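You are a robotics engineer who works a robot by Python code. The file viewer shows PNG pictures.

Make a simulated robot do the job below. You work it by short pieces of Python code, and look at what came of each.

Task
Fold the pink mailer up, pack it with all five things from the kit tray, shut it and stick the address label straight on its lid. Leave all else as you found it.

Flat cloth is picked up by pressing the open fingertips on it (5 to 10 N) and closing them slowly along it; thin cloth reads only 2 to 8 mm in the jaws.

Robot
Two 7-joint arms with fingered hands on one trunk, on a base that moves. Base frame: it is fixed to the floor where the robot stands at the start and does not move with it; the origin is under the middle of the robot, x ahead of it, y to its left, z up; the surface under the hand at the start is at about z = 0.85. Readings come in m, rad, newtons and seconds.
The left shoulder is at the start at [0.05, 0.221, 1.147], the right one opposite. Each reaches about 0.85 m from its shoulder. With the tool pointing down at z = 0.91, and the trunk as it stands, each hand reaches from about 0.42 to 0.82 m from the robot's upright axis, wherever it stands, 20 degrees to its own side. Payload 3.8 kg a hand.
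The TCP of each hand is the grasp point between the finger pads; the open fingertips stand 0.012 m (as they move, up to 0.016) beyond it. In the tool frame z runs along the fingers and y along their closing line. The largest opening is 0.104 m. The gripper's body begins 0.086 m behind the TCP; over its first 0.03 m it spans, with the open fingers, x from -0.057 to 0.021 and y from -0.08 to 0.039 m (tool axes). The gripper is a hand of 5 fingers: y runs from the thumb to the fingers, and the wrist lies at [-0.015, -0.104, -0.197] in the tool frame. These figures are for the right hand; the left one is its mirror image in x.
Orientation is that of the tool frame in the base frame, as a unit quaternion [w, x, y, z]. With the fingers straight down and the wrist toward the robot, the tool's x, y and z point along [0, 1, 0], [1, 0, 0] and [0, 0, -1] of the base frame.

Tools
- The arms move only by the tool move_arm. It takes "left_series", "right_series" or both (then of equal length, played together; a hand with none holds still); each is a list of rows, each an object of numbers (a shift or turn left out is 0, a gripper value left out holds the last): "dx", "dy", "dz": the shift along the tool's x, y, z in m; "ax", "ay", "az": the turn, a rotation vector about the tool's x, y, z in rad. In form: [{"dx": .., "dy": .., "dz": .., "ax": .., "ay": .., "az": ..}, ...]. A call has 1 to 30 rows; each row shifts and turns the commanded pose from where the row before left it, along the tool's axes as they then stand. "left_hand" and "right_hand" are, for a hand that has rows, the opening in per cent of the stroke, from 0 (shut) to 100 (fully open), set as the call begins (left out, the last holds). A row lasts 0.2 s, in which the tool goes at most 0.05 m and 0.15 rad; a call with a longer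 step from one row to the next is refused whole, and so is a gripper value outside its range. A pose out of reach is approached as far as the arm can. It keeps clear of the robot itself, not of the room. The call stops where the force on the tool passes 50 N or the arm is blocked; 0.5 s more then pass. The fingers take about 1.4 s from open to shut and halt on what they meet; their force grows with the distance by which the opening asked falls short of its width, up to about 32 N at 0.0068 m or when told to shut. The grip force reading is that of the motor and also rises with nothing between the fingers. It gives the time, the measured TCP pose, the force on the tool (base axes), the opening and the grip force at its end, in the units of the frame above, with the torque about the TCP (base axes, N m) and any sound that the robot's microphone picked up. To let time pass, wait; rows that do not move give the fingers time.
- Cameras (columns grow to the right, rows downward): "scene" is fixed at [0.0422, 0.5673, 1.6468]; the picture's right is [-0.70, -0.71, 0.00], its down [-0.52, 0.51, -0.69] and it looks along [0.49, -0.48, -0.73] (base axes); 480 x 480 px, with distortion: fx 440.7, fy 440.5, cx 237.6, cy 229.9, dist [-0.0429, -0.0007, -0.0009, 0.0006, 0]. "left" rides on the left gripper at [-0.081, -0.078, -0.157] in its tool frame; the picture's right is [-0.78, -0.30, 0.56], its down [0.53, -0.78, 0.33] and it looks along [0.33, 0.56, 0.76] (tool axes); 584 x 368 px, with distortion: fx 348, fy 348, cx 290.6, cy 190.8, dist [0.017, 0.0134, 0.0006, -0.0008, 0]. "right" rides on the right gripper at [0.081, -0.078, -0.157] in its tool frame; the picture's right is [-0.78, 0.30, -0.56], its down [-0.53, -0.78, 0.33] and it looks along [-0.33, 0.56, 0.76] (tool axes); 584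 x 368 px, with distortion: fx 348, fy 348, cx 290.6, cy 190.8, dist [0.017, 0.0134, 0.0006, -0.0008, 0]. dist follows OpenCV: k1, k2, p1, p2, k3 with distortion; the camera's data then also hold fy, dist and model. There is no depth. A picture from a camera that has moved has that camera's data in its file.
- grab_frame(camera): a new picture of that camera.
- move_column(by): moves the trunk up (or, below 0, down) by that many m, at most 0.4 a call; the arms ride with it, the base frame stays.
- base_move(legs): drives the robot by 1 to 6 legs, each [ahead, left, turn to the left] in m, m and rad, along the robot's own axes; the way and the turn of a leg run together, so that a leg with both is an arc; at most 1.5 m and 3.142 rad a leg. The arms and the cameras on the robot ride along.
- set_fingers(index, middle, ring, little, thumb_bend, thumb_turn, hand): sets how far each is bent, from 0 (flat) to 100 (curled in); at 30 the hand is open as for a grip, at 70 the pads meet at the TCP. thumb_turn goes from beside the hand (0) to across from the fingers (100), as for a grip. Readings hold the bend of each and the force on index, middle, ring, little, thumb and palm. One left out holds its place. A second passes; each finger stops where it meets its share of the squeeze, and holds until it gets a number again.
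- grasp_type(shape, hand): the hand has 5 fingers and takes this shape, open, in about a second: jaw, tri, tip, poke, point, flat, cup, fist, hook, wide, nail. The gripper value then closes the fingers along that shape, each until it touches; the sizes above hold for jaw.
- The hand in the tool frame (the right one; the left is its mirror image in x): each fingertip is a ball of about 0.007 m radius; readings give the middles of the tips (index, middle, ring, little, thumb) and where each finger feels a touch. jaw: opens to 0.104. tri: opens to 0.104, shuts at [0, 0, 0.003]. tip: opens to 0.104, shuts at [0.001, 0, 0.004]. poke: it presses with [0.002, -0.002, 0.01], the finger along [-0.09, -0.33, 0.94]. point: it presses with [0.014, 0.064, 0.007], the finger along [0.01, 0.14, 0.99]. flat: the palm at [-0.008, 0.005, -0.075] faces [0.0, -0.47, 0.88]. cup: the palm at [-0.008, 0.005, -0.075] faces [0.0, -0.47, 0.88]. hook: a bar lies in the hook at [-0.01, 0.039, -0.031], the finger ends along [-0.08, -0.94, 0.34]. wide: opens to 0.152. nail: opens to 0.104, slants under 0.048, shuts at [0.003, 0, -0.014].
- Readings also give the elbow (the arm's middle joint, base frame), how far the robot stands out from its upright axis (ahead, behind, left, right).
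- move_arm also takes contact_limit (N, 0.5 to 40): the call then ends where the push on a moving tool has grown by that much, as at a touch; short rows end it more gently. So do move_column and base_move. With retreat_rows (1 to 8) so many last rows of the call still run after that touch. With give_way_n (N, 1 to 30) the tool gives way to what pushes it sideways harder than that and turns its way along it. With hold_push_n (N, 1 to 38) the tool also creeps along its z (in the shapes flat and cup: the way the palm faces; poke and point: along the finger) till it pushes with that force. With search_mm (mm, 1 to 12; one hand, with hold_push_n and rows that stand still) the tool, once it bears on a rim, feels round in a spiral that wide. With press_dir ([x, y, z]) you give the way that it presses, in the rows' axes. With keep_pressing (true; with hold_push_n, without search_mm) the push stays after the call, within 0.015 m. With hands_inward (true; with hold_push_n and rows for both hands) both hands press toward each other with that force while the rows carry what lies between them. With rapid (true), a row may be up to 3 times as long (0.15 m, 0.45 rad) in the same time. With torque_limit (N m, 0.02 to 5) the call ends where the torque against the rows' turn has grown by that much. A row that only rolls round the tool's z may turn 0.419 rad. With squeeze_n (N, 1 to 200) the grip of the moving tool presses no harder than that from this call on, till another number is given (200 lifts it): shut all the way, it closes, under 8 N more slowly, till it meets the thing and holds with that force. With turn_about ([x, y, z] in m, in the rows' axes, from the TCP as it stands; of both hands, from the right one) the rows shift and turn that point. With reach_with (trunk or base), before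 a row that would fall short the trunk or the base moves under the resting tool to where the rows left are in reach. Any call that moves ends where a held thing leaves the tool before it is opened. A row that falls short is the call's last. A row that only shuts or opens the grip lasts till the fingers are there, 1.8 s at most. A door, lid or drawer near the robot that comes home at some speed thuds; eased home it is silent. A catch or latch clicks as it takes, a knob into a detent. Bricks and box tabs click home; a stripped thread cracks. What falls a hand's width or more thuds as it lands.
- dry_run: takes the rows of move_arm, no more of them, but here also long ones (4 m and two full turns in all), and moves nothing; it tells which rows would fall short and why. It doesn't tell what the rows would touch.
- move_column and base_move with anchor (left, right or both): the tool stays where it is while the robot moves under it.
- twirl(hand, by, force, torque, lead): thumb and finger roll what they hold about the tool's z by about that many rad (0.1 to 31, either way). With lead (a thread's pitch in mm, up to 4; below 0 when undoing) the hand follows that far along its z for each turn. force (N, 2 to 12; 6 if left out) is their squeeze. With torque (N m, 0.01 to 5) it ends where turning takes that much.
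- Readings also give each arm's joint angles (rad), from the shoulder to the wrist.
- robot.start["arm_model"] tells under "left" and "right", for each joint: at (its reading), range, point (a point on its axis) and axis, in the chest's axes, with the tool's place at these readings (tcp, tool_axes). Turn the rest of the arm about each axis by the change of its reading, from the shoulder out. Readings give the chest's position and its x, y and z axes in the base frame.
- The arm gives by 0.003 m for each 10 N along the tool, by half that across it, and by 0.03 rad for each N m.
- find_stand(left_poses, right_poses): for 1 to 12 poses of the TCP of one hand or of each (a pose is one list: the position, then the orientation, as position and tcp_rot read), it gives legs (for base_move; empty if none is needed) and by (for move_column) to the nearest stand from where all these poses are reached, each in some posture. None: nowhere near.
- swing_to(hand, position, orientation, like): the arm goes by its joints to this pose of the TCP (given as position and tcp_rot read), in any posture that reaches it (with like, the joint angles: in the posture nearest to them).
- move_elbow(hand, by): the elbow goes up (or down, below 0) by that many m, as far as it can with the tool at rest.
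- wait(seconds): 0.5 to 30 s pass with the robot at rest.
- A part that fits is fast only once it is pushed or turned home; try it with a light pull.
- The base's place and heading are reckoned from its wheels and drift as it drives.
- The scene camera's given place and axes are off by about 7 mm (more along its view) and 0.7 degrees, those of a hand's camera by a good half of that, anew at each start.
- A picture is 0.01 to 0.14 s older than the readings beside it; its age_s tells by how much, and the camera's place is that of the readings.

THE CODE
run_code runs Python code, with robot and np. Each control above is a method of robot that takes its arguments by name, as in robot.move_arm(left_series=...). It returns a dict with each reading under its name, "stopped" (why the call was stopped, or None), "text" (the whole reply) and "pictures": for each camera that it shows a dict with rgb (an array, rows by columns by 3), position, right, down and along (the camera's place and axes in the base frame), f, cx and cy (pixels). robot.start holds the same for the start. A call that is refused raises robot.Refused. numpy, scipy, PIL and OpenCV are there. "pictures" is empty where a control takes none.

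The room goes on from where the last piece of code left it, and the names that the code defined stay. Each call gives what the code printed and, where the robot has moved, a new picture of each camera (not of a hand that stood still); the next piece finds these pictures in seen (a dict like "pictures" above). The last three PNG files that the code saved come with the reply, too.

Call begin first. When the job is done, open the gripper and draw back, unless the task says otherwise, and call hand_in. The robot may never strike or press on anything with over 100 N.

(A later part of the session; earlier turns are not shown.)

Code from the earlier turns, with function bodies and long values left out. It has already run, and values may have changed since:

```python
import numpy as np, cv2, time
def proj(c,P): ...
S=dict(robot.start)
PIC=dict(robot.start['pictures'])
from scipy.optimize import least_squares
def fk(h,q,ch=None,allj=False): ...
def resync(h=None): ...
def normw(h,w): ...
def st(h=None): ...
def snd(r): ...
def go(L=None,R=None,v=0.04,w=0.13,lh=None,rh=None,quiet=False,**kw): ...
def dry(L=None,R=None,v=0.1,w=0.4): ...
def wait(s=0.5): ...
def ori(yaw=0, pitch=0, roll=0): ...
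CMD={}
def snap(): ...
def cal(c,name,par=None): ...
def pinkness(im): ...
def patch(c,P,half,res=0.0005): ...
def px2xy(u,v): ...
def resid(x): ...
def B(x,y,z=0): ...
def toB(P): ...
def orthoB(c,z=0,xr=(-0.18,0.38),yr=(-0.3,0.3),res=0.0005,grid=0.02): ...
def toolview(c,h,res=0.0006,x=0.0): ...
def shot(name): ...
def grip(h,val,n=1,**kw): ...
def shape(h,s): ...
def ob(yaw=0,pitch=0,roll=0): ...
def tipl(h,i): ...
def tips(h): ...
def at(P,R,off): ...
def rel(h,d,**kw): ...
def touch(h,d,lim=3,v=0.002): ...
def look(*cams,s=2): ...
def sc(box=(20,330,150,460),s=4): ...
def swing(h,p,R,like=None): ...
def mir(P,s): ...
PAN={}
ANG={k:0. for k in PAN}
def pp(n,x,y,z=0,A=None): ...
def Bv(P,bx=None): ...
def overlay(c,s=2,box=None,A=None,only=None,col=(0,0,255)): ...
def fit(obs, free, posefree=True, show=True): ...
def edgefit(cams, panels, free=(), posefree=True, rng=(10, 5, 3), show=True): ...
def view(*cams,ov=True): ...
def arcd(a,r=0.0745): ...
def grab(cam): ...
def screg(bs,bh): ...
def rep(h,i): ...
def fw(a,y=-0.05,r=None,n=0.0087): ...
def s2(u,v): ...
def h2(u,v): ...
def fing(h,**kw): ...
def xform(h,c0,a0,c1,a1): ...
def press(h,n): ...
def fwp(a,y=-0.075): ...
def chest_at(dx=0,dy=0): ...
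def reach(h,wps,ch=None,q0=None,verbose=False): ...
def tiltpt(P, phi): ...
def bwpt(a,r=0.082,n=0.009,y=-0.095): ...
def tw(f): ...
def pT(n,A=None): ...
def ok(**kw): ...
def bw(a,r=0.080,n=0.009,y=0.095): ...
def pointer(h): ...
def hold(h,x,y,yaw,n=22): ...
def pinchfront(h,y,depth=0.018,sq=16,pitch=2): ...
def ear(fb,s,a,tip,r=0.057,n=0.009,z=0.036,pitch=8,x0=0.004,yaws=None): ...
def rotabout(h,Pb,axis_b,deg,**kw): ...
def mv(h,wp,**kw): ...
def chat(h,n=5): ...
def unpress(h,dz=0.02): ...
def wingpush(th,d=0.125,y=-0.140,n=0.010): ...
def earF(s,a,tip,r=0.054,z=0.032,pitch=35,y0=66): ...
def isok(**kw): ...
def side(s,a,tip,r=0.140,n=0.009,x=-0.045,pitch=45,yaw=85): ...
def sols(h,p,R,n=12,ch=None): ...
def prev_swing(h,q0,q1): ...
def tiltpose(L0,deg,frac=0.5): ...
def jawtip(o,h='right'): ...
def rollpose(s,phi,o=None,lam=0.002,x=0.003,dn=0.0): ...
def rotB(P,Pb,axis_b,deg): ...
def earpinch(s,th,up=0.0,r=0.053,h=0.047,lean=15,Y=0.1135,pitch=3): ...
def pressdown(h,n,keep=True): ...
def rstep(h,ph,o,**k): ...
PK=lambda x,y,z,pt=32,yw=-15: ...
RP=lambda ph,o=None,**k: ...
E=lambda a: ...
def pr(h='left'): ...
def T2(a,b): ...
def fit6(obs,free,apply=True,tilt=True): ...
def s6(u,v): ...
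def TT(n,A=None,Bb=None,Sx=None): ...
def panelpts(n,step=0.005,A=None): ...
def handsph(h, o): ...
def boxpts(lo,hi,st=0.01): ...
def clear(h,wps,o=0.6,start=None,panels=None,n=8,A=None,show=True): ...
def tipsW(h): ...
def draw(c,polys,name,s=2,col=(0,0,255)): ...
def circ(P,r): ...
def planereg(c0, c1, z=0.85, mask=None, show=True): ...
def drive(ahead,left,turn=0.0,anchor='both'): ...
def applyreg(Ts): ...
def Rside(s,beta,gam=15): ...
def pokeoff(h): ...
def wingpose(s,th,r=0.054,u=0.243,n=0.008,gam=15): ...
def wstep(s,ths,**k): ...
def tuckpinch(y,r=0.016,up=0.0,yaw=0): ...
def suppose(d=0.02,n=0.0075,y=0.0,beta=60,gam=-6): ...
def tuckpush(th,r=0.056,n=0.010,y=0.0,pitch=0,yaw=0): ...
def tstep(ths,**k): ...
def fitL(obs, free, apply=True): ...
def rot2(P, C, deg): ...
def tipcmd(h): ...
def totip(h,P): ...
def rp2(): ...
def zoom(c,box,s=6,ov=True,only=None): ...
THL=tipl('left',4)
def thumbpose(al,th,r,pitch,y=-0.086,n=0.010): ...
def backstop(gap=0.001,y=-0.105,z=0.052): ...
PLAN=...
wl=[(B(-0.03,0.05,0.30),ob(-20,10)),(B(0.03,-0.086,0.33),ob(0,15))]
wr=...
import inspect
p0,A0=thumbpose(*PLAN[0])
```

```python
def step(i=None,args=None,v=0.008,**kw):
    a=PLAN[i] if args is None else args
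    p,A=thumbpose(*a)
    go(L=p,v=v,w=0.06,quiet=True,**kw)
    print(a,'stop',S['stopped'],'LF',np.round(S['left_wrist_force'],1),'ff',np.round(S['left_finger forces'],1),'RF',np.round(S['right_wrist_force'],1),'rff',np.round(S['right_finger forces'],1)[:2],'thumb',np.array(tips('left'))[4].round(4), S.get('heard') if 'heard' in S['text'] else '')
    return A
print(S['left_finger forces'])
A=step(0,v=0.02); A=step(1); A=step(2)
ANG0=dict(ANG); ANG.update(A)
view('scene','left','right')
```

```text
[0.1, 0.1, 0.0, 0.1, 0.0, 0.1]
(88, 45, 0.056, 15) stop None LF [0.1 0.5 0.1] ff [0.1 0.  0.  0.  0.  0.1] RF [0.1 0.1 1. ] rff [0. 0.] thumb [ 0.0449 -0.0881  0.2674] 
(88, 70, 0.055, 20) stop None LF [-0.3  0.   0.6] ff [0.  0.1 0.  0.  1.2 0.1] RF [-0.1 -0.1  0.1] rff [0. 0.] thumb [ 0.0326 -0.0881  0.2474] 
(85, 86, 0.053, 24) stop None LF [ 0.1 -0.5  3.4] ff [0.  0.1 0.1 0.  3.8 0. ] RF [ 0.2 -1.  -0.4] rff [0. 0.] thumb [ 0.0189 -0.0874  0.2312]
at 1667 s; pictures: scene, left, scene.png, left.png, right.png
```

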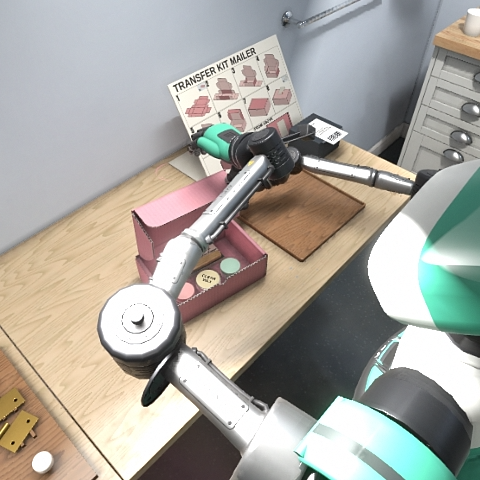

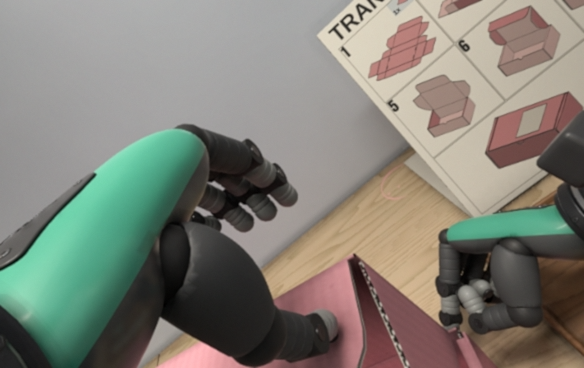

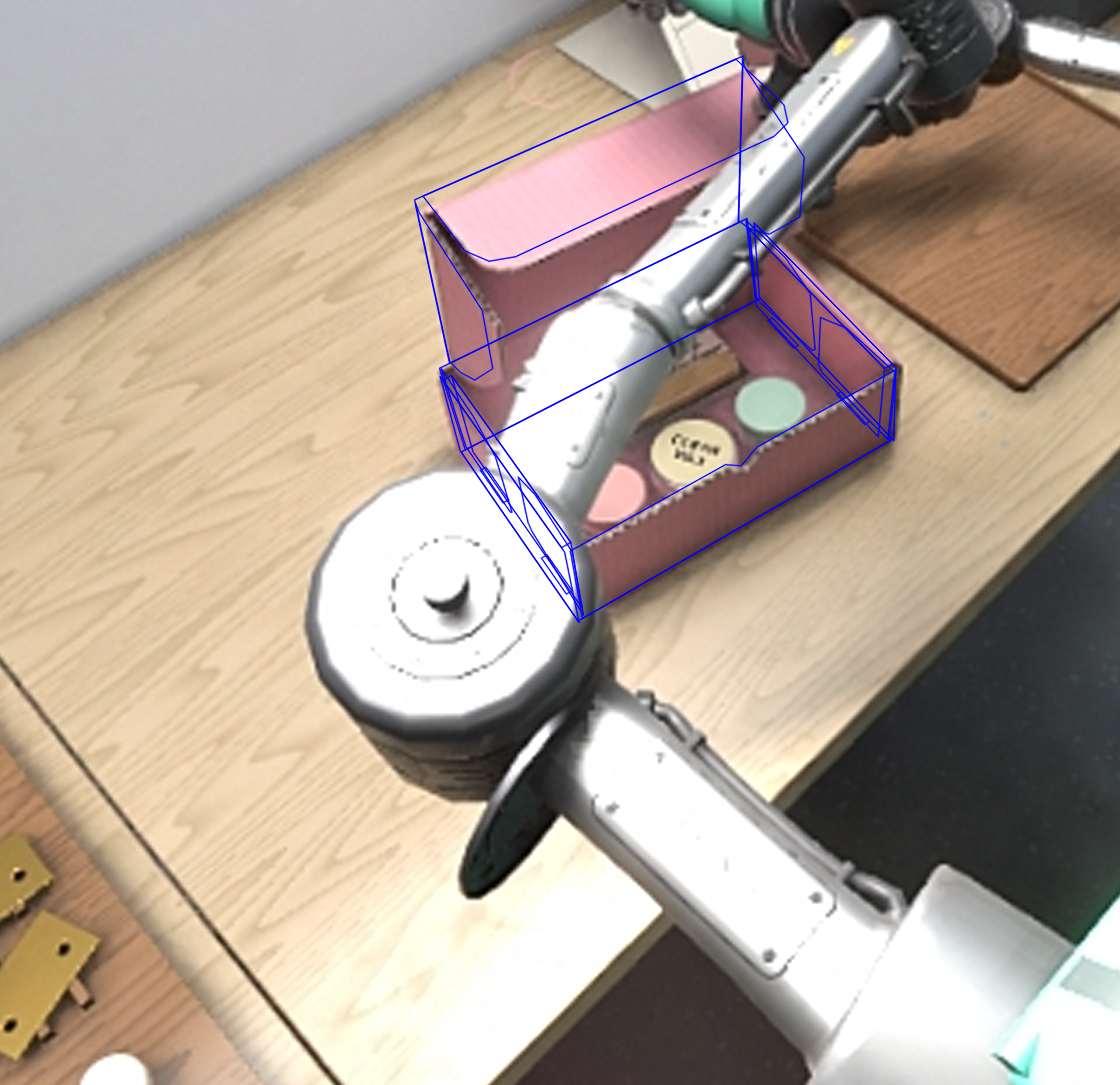

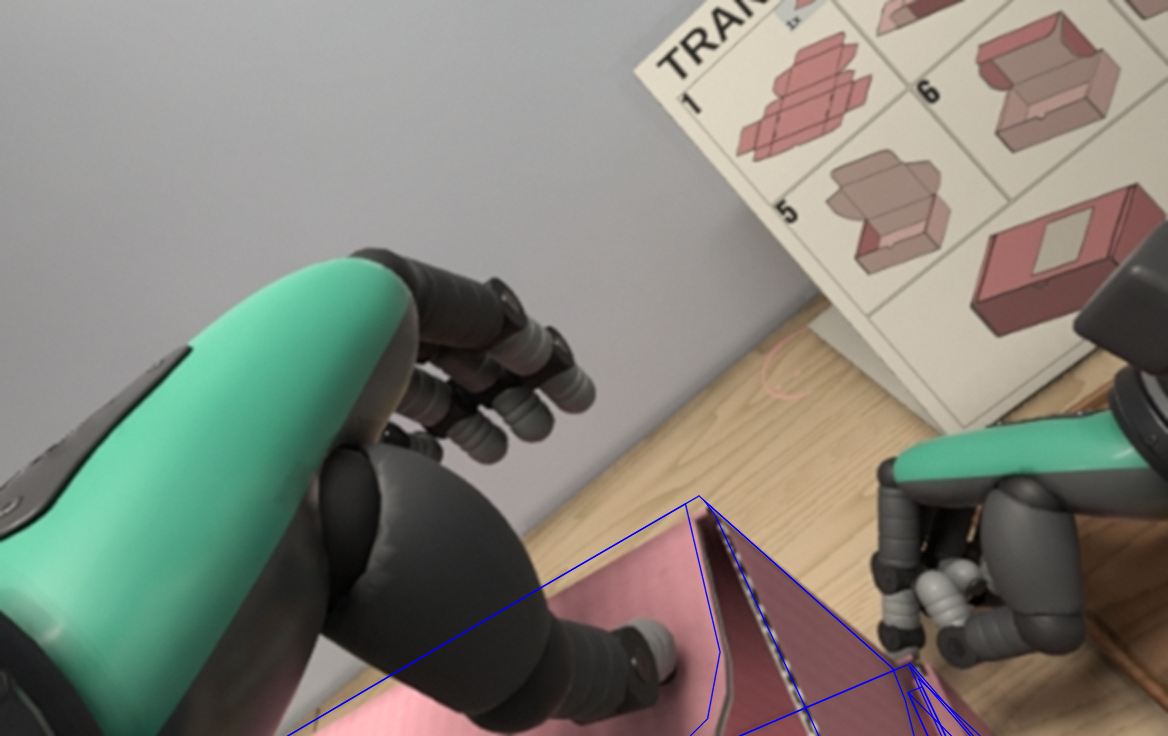

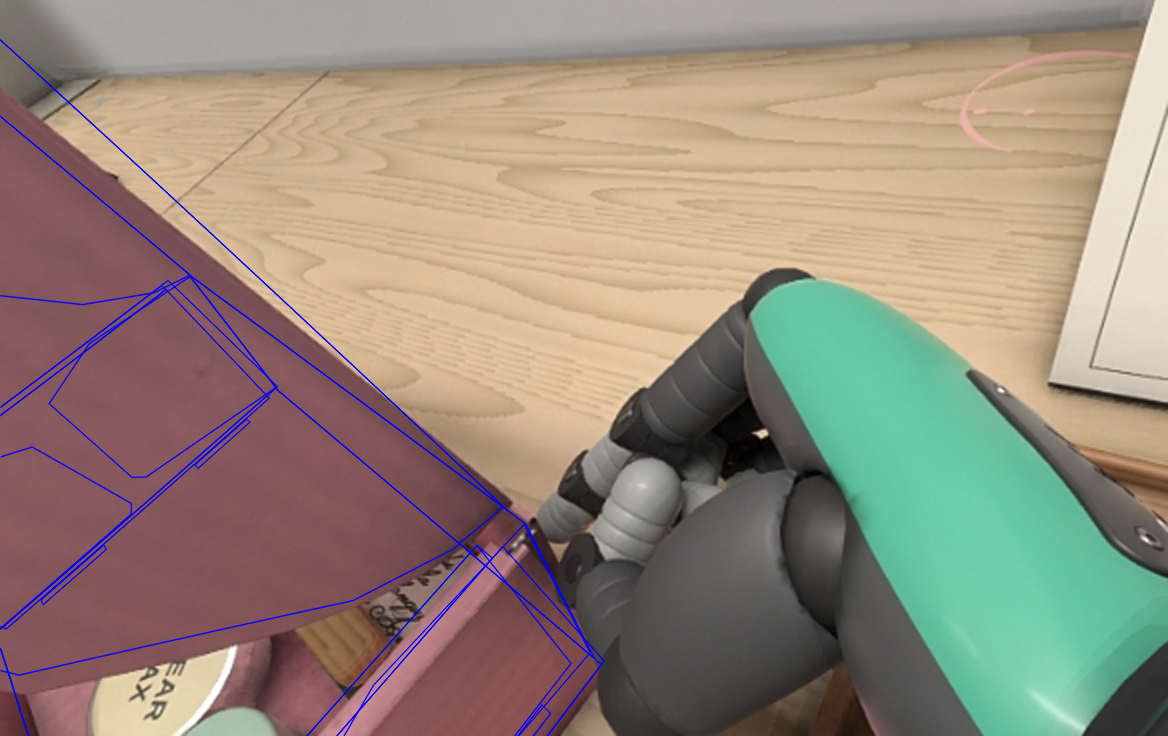

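```python
def fitA(obs,free,apply=True):
    # BX fixed; obs (cam,panel,x,y,u,v); None coord = point on edge
    idx=[i for i,o in enumerate(obs) if o[2] is None or o[3] is None]; nf=len(free)
    def f(x):
        A=dict(ANG); A.update({k:x[i] for i,k in enumerate(free)}); out=[]
        for i,(c,n,a_,b_,u_,v_) in enumerate(obs):
            if i in idx:
                t=x[nf+idx.index(i)]*0.001
                if b_ is None: b_=t
                else: a_=t+np.mean(np.array(PAN[n][3])[:,0])
            out.append(proj(c,Bv(pp(n,a_,b_,0,A)))[0]-np.array([u_,v_]))
        return np.ravel(out)
    s_=least_squares(f,np.r_[[ANG[k] for k in free],np.zeros(len(idx))].astype(float))
    A=dict(ANG); A.update({k:s_.x[i] for i,k in enumerate(free)})
    print({k:round(float(A[k]),1) for k in free},'alpha',round(180-A['lid']-A['back'],1),'res',np.linalg.norm(s_.fun.reshape(-1,2),axis=1).round(1))
    if apply: ANG.update(A)
print(type(PIC), list(PIC.keys()))
sc=PIC['scene']; lc=PIC['left']; rc=PIC['right']
fitA([(sc,'lid',0.3,0.107,*s2(425,213)),(sc,'tuck',0.369,None,*s2(560,250)),(sc,'tuck',0.369,None,*s2(660,205)),(lc,'lid',0.3,-0.107,*h2(708,510))],['lid','tuck'])
```

```text
<class 'dict'> ['scene', 'right', 'left']
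{'lid': 14.5, 'tuck': 86.2} alpha 82.5 res [2.3 0.3 0.3 2.5]
at 1667 s; pictures: none, as the robot has not moved
```

```python
A=step(args=(78,87,0.052,26)); A=step(3); A=step(args=(66,88.5,0.0505,29))
ANG.update(A)
view('scene','left','right')
```

```text
(78, 87, 0.052, 26) stop None LF [0.  0.7 3.6] ff [0.  0.  0.  0.1 3.7 0. ] RF [-0.5  0.6  0.2] rff [0.  0.1] thumb [ 0.0017 -0.0879  0.2195] 
(72, 88, 0.051, 28) stop None LF [-1.5 -0.1  3.4] ff [0.  0.  0.  0.  3.6 0.1] RF [ 0.4 -0.6  0.4] rff [0.1 0. ] thumb [-0.0129 -0.0865  0.2097] 
(66, 88.5, 0.0505, 29) stop None LF [-1.9 -1.1  2.9] ff [0.1 0.  0.  0.  3.5 0. ] RF [-0.2  0.3 -0.1] rff [0. 0.] thumb [-0.0265 -0.0865  0.1985]
at 1670 s; pictures: scene, left, scene.png, left.png, right.png
```

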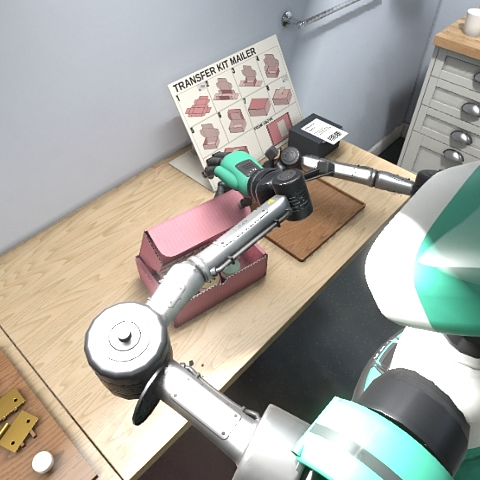

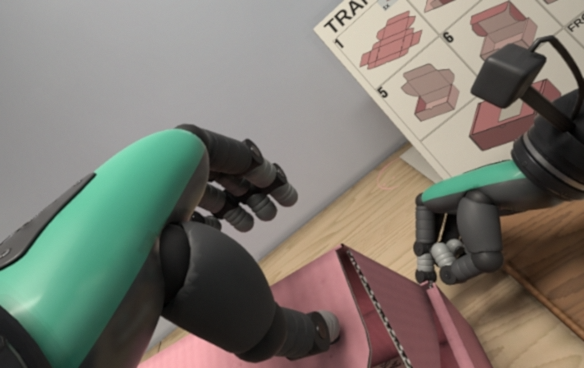

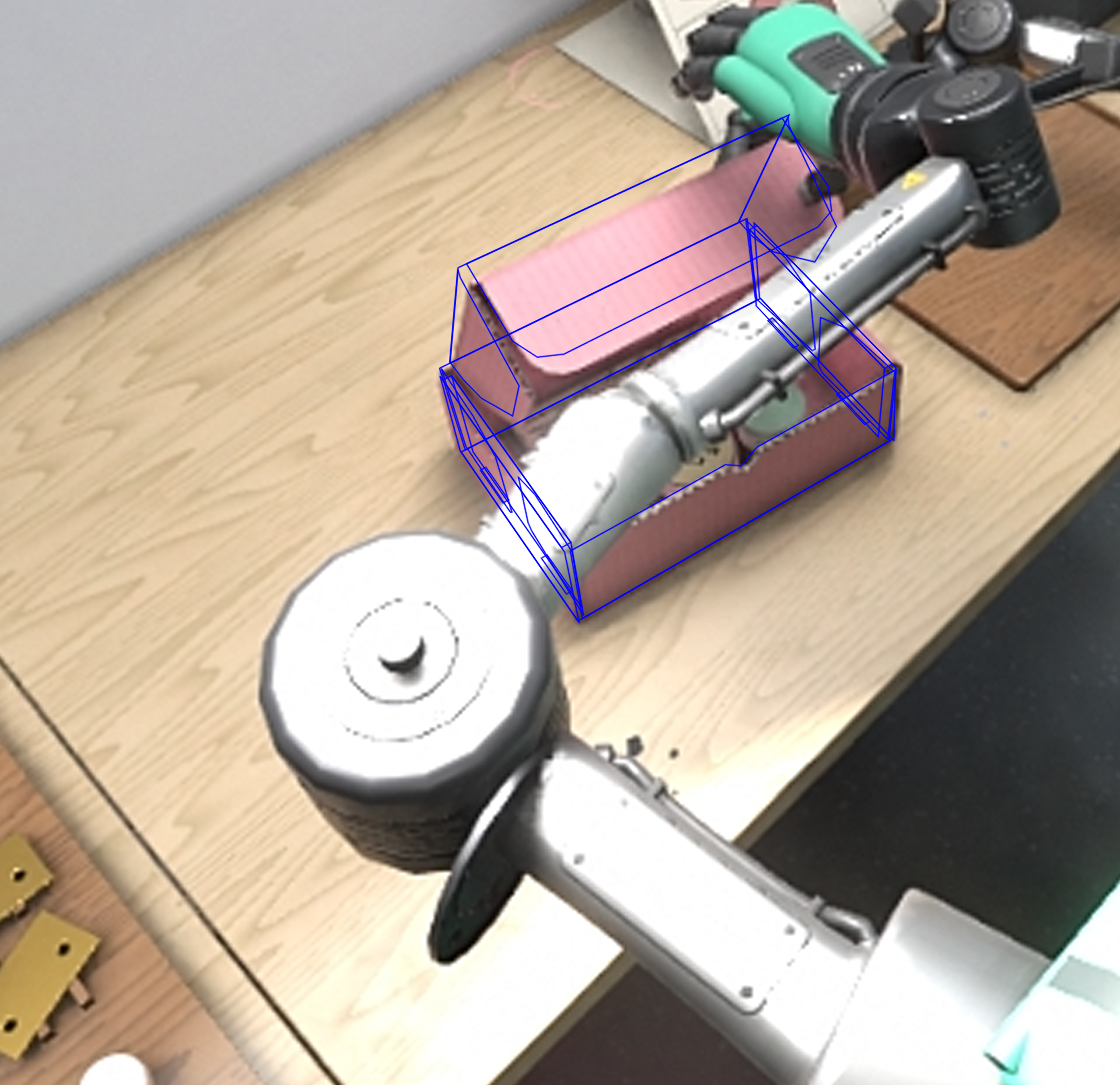

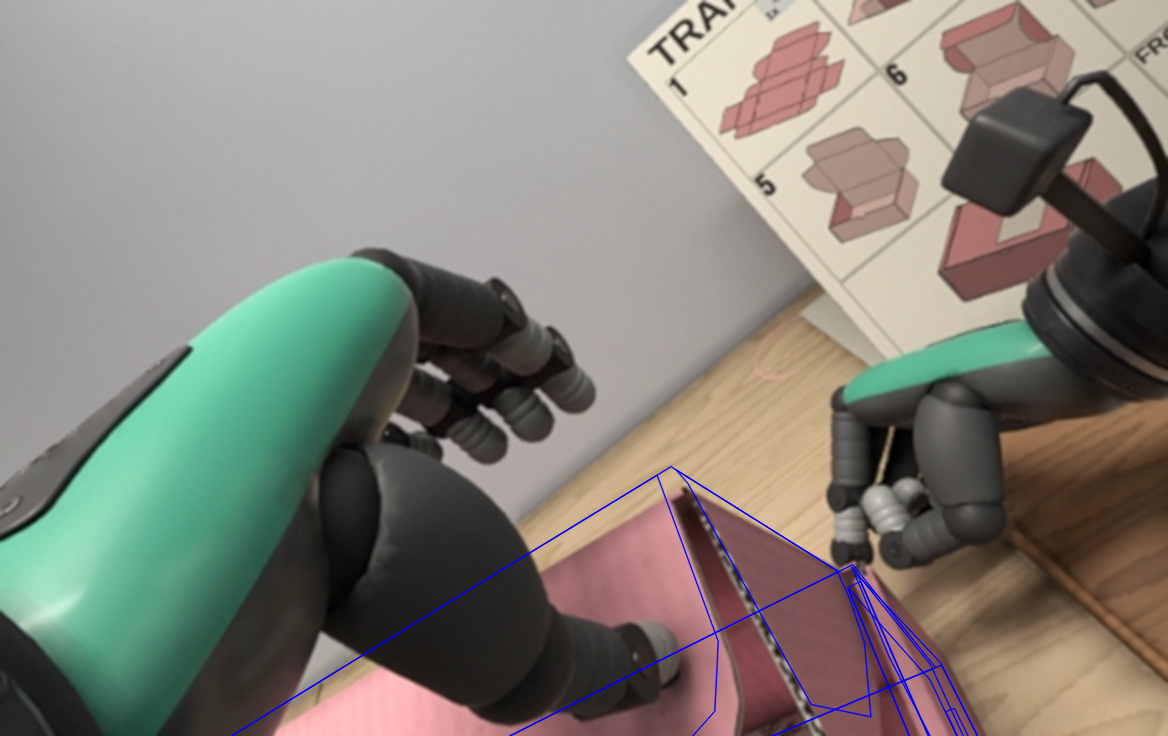

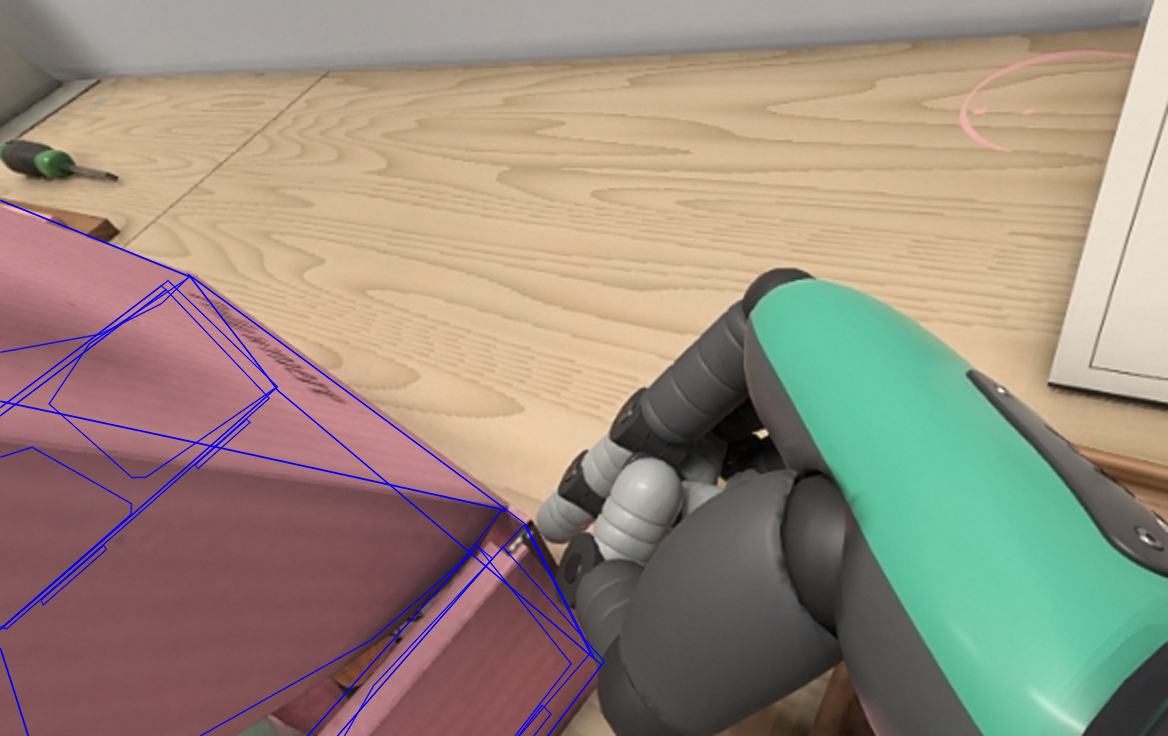

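```python
sc=PIC['scene']; lc=PIC['left']; rc=PIC['right']
fitA([(sc,'lid',0.3,0.107,*s2(469,284)),(sc,'tuck',0.369,None,*s2(620,353)),(sc,'tuck',0.369,None,*s2(700,313)),(lc,'lid',0.3,-0.107,*h2(686,490)),(rc,'lid',None,-0.107,*h2(200,457))],['lid','tuck'])
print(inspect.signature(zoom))
```

```text
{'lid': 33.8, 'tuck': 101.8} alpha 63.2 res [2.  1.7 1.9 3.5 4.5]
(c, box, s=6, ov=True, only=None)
at 1670 s; pictures: none, as the robot has not moved
```

```python
fitA([(sc,'lid',0.3,0.107,*s2(469,284)),(sc,'tuck',0.369,None,*s2(620,353)),(sc,'tuck',0.369,None,*s2(700,313)),(lc,'lid',0.3,-0.107,*h2(686,490)),(rc,'lid',None,-0.107,*h2(200,457)),(rc,'lid',None,-0.107,*h2(420,495))],['back','lid','tuck'])
print(s2(400,100),s2(920,640))
zoom(sc,(125,180,280,335),s=7)
```

```text
{'back': 80.9, 'lid': 37.0, 'tuck': 100.6} alpha 62.1 res [1.5 1.2 1.4 1.7 2.2 2.4]
(123.92857142857143, 178.21428571428572) (272.5, 332.5)
at 1670 s; pictures: none, as the robot has not moved
```

```python
view('scene','left','right')
```

```text
at 1670 s; pictures: scene.png, left.png, right.png
```

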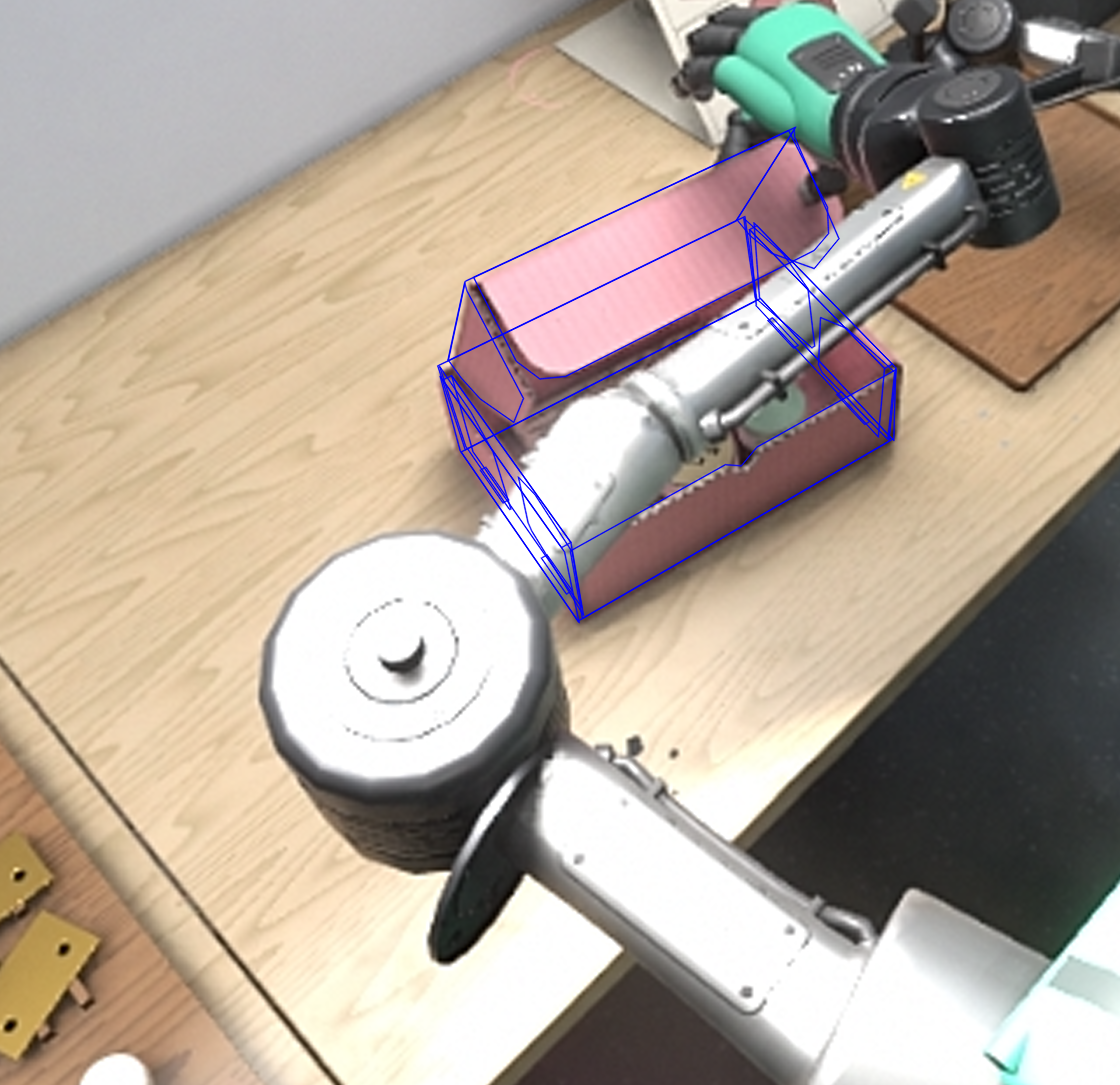

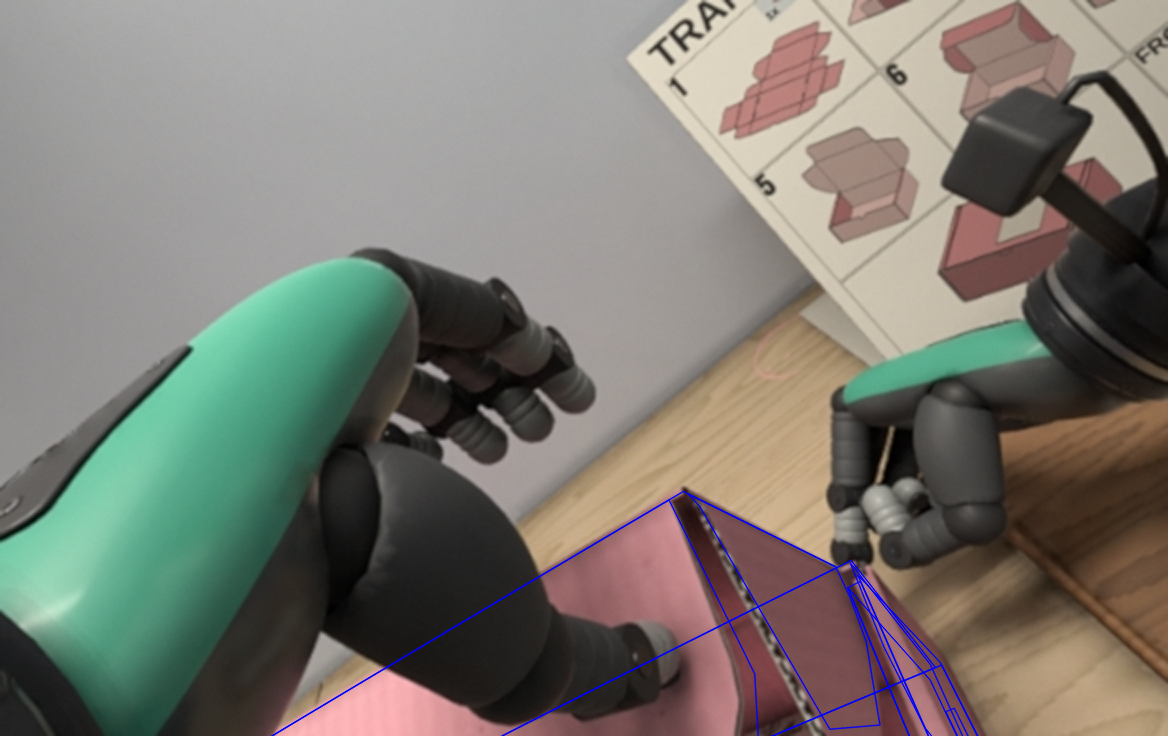

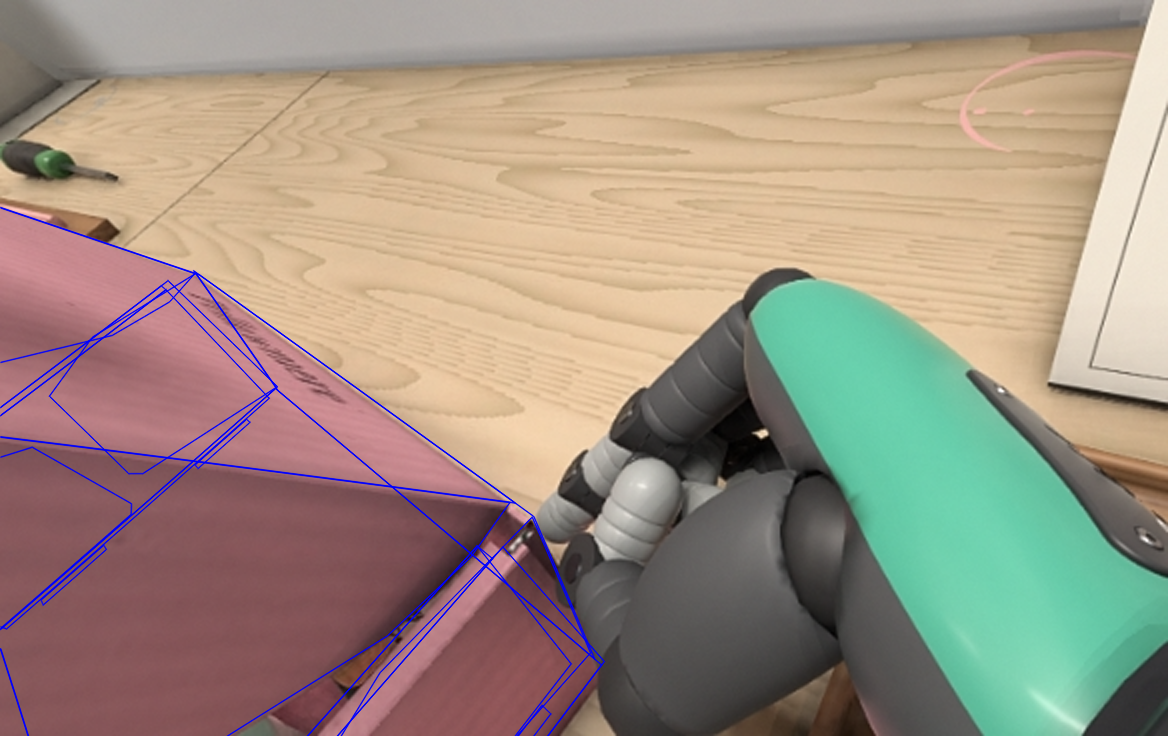

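```python
ANG['back']=83.0
def rr(al,th,pitch): return 0.042-0.009*np.radians((62.5-al)+(th-86.5)+(pitch-29))
def step2(al,th,pitch,**kw):
    A=step(args=(al,th,round(float(rr(al,th,pitch)),4),pitch),**kw); ANG.update(A)
print(toB(thumbpose(62.5,86.5,0.042,29)[0][0]).round(4), toB(CMD['left'][0]).round(4))
step2(56,87,29.5,v=0.005); step2(50,88,30,v=0.005)
view('scene','left','right')
```

```text
[ 0.0066 -0.0853  0.2197] [ 0.0067 -0.0853  0.2215]
(56, 87, 0.0408, 29.5) stop None LF [-0.5  0.6  3. ] ff [0.  0.  0.  0.  3.4 0. ] RF [-0.1 -1.7 -0.6] rff [0. 0.] thumb [-0.0383 -0.0877  0.1851] 
(50, 88, 0.0396, 30) stop None LF [-1.1  0.9  1.7] ff [0.1 0.  0.  0.  2.9 0.1] RF [-1.   0.  -0.4] rff [0. 0.] thumb [-0.0472 -0.0881  0.1722]
at 1673 s; pictures: scene, left, scene.png, left.png, right.png
```

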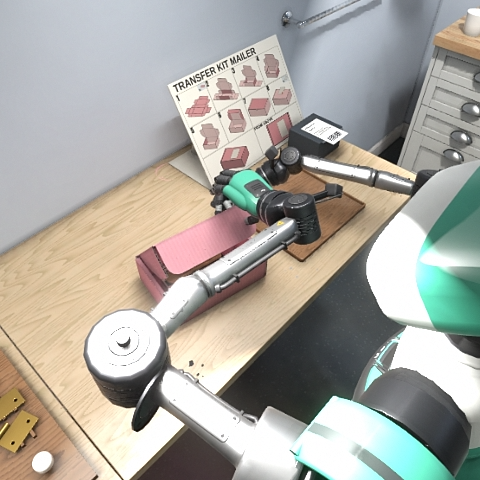

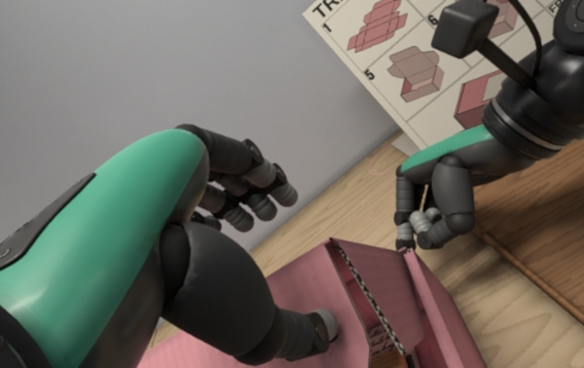

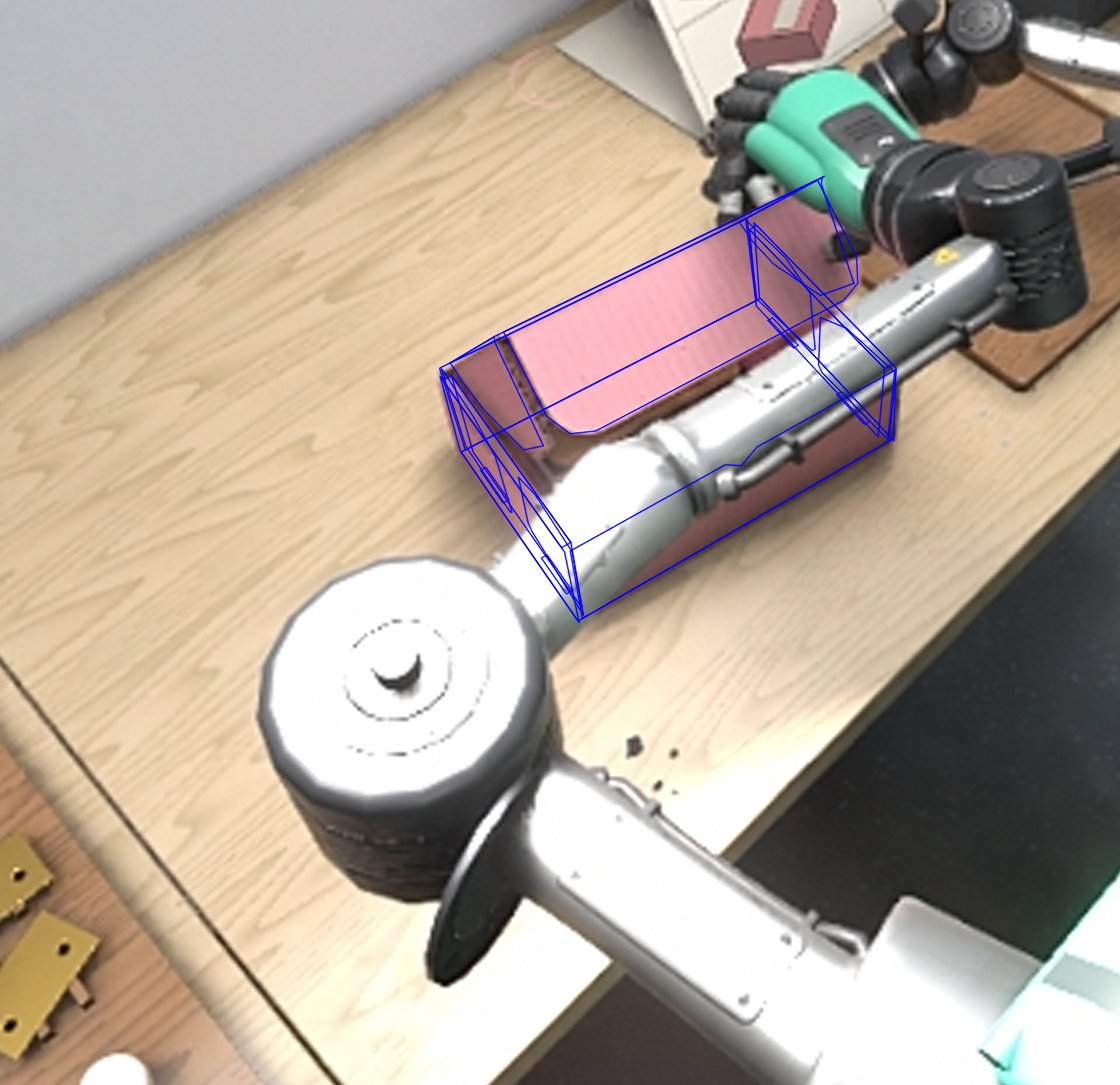

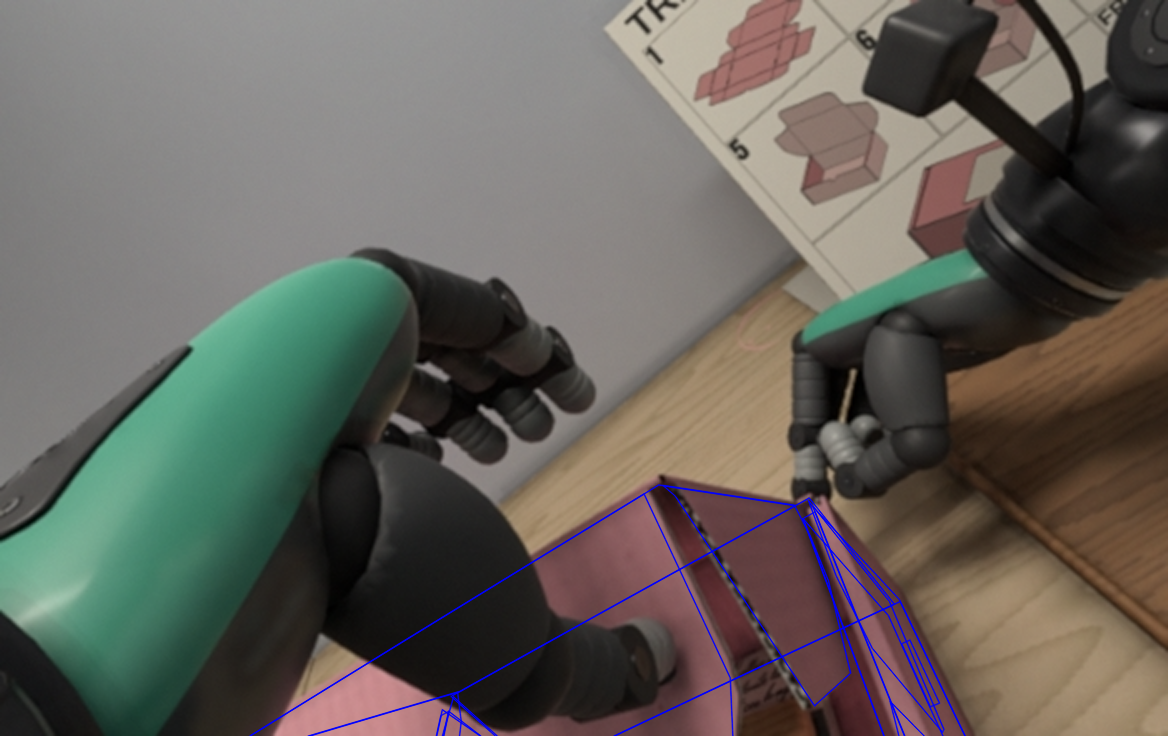

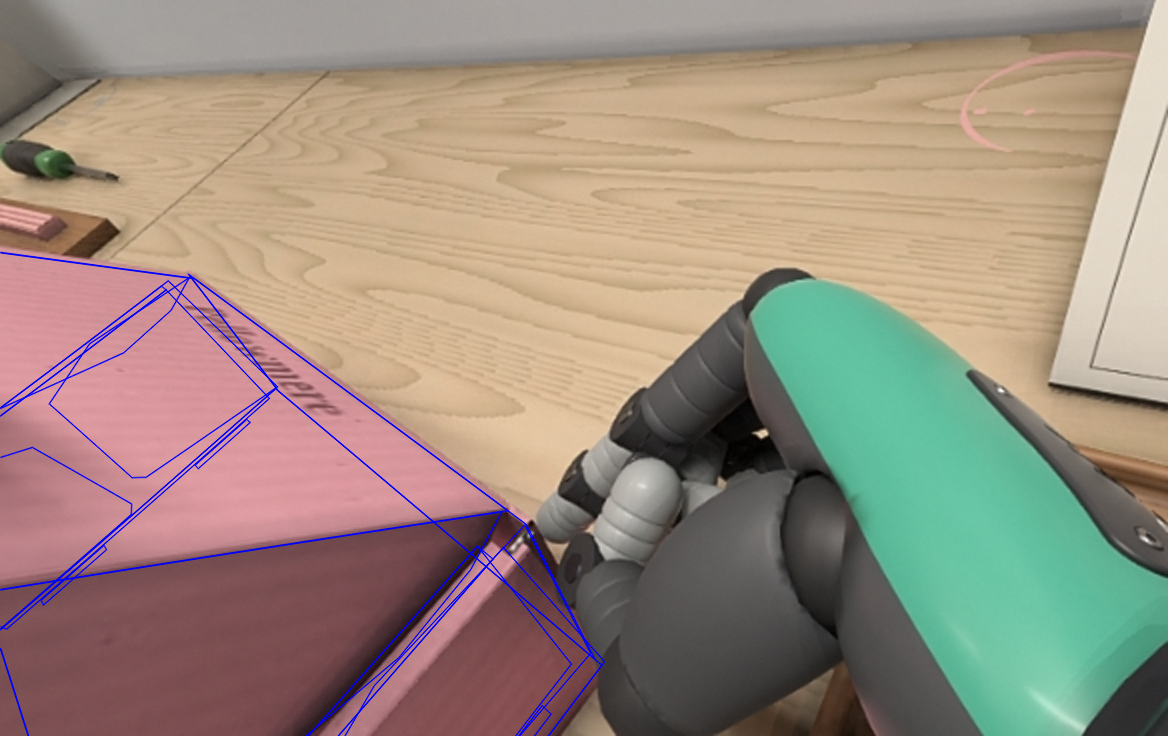

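```python
step2(43,90,32,v=0.006); step2(36,93,33,v=0.006); step2(31,97,34,v=0.005)
print(np.array(tips('left')).round(4))
print('tip',pp('tuck',0.369,0,0),'edge',pp('lid',0.3,0,0))
view('scene','left','right')
```

```text
(43, 90, 0.0379, 32) stop None LF [-1.2  0.3  2.3] ff [0.  0.1 0.  0.1 2.7 0. ] RF [ 0.8 -1.1  0.7] rff [0.1 0. ] thumb [-0.0572 -0.0878  0.155 ] 
(36, 93, 0.0362, 33) stop None LF [-2.   0.9  2.1] ff [0.  0.  0.  0.1 2.7 0.1] RF [ 0.3 -0.4 -0.3] rff [0.1 0. ] thumb [-0.0637 -0.0882  0.1369] 
(31, 97, 0.0346, 34) stop None LF [-2.9  0.3  1.8] ff [0.1 0.1 0.  0.  3.5 0. ] RF [ 2.   0.8 -0.7] rff [1.9 0. ] thumb [-0.0669 -0.0878  0.1215] 
[[-0.0014 -0.0932  0.1643]
 [-0.0018 -0.076   0.164 ]
 [-0.0034 -0.0606  0.1677]
 [-0.0083 -0.0443  0.1792]
 [-0.0669 -0.0878  0.1215]]
tip [-0.0714  0.      0.0875] edge [-0.0434  0.      0.1505]
at 1676 s; pictures: scene, left, scene.png, left.png, right.png
```

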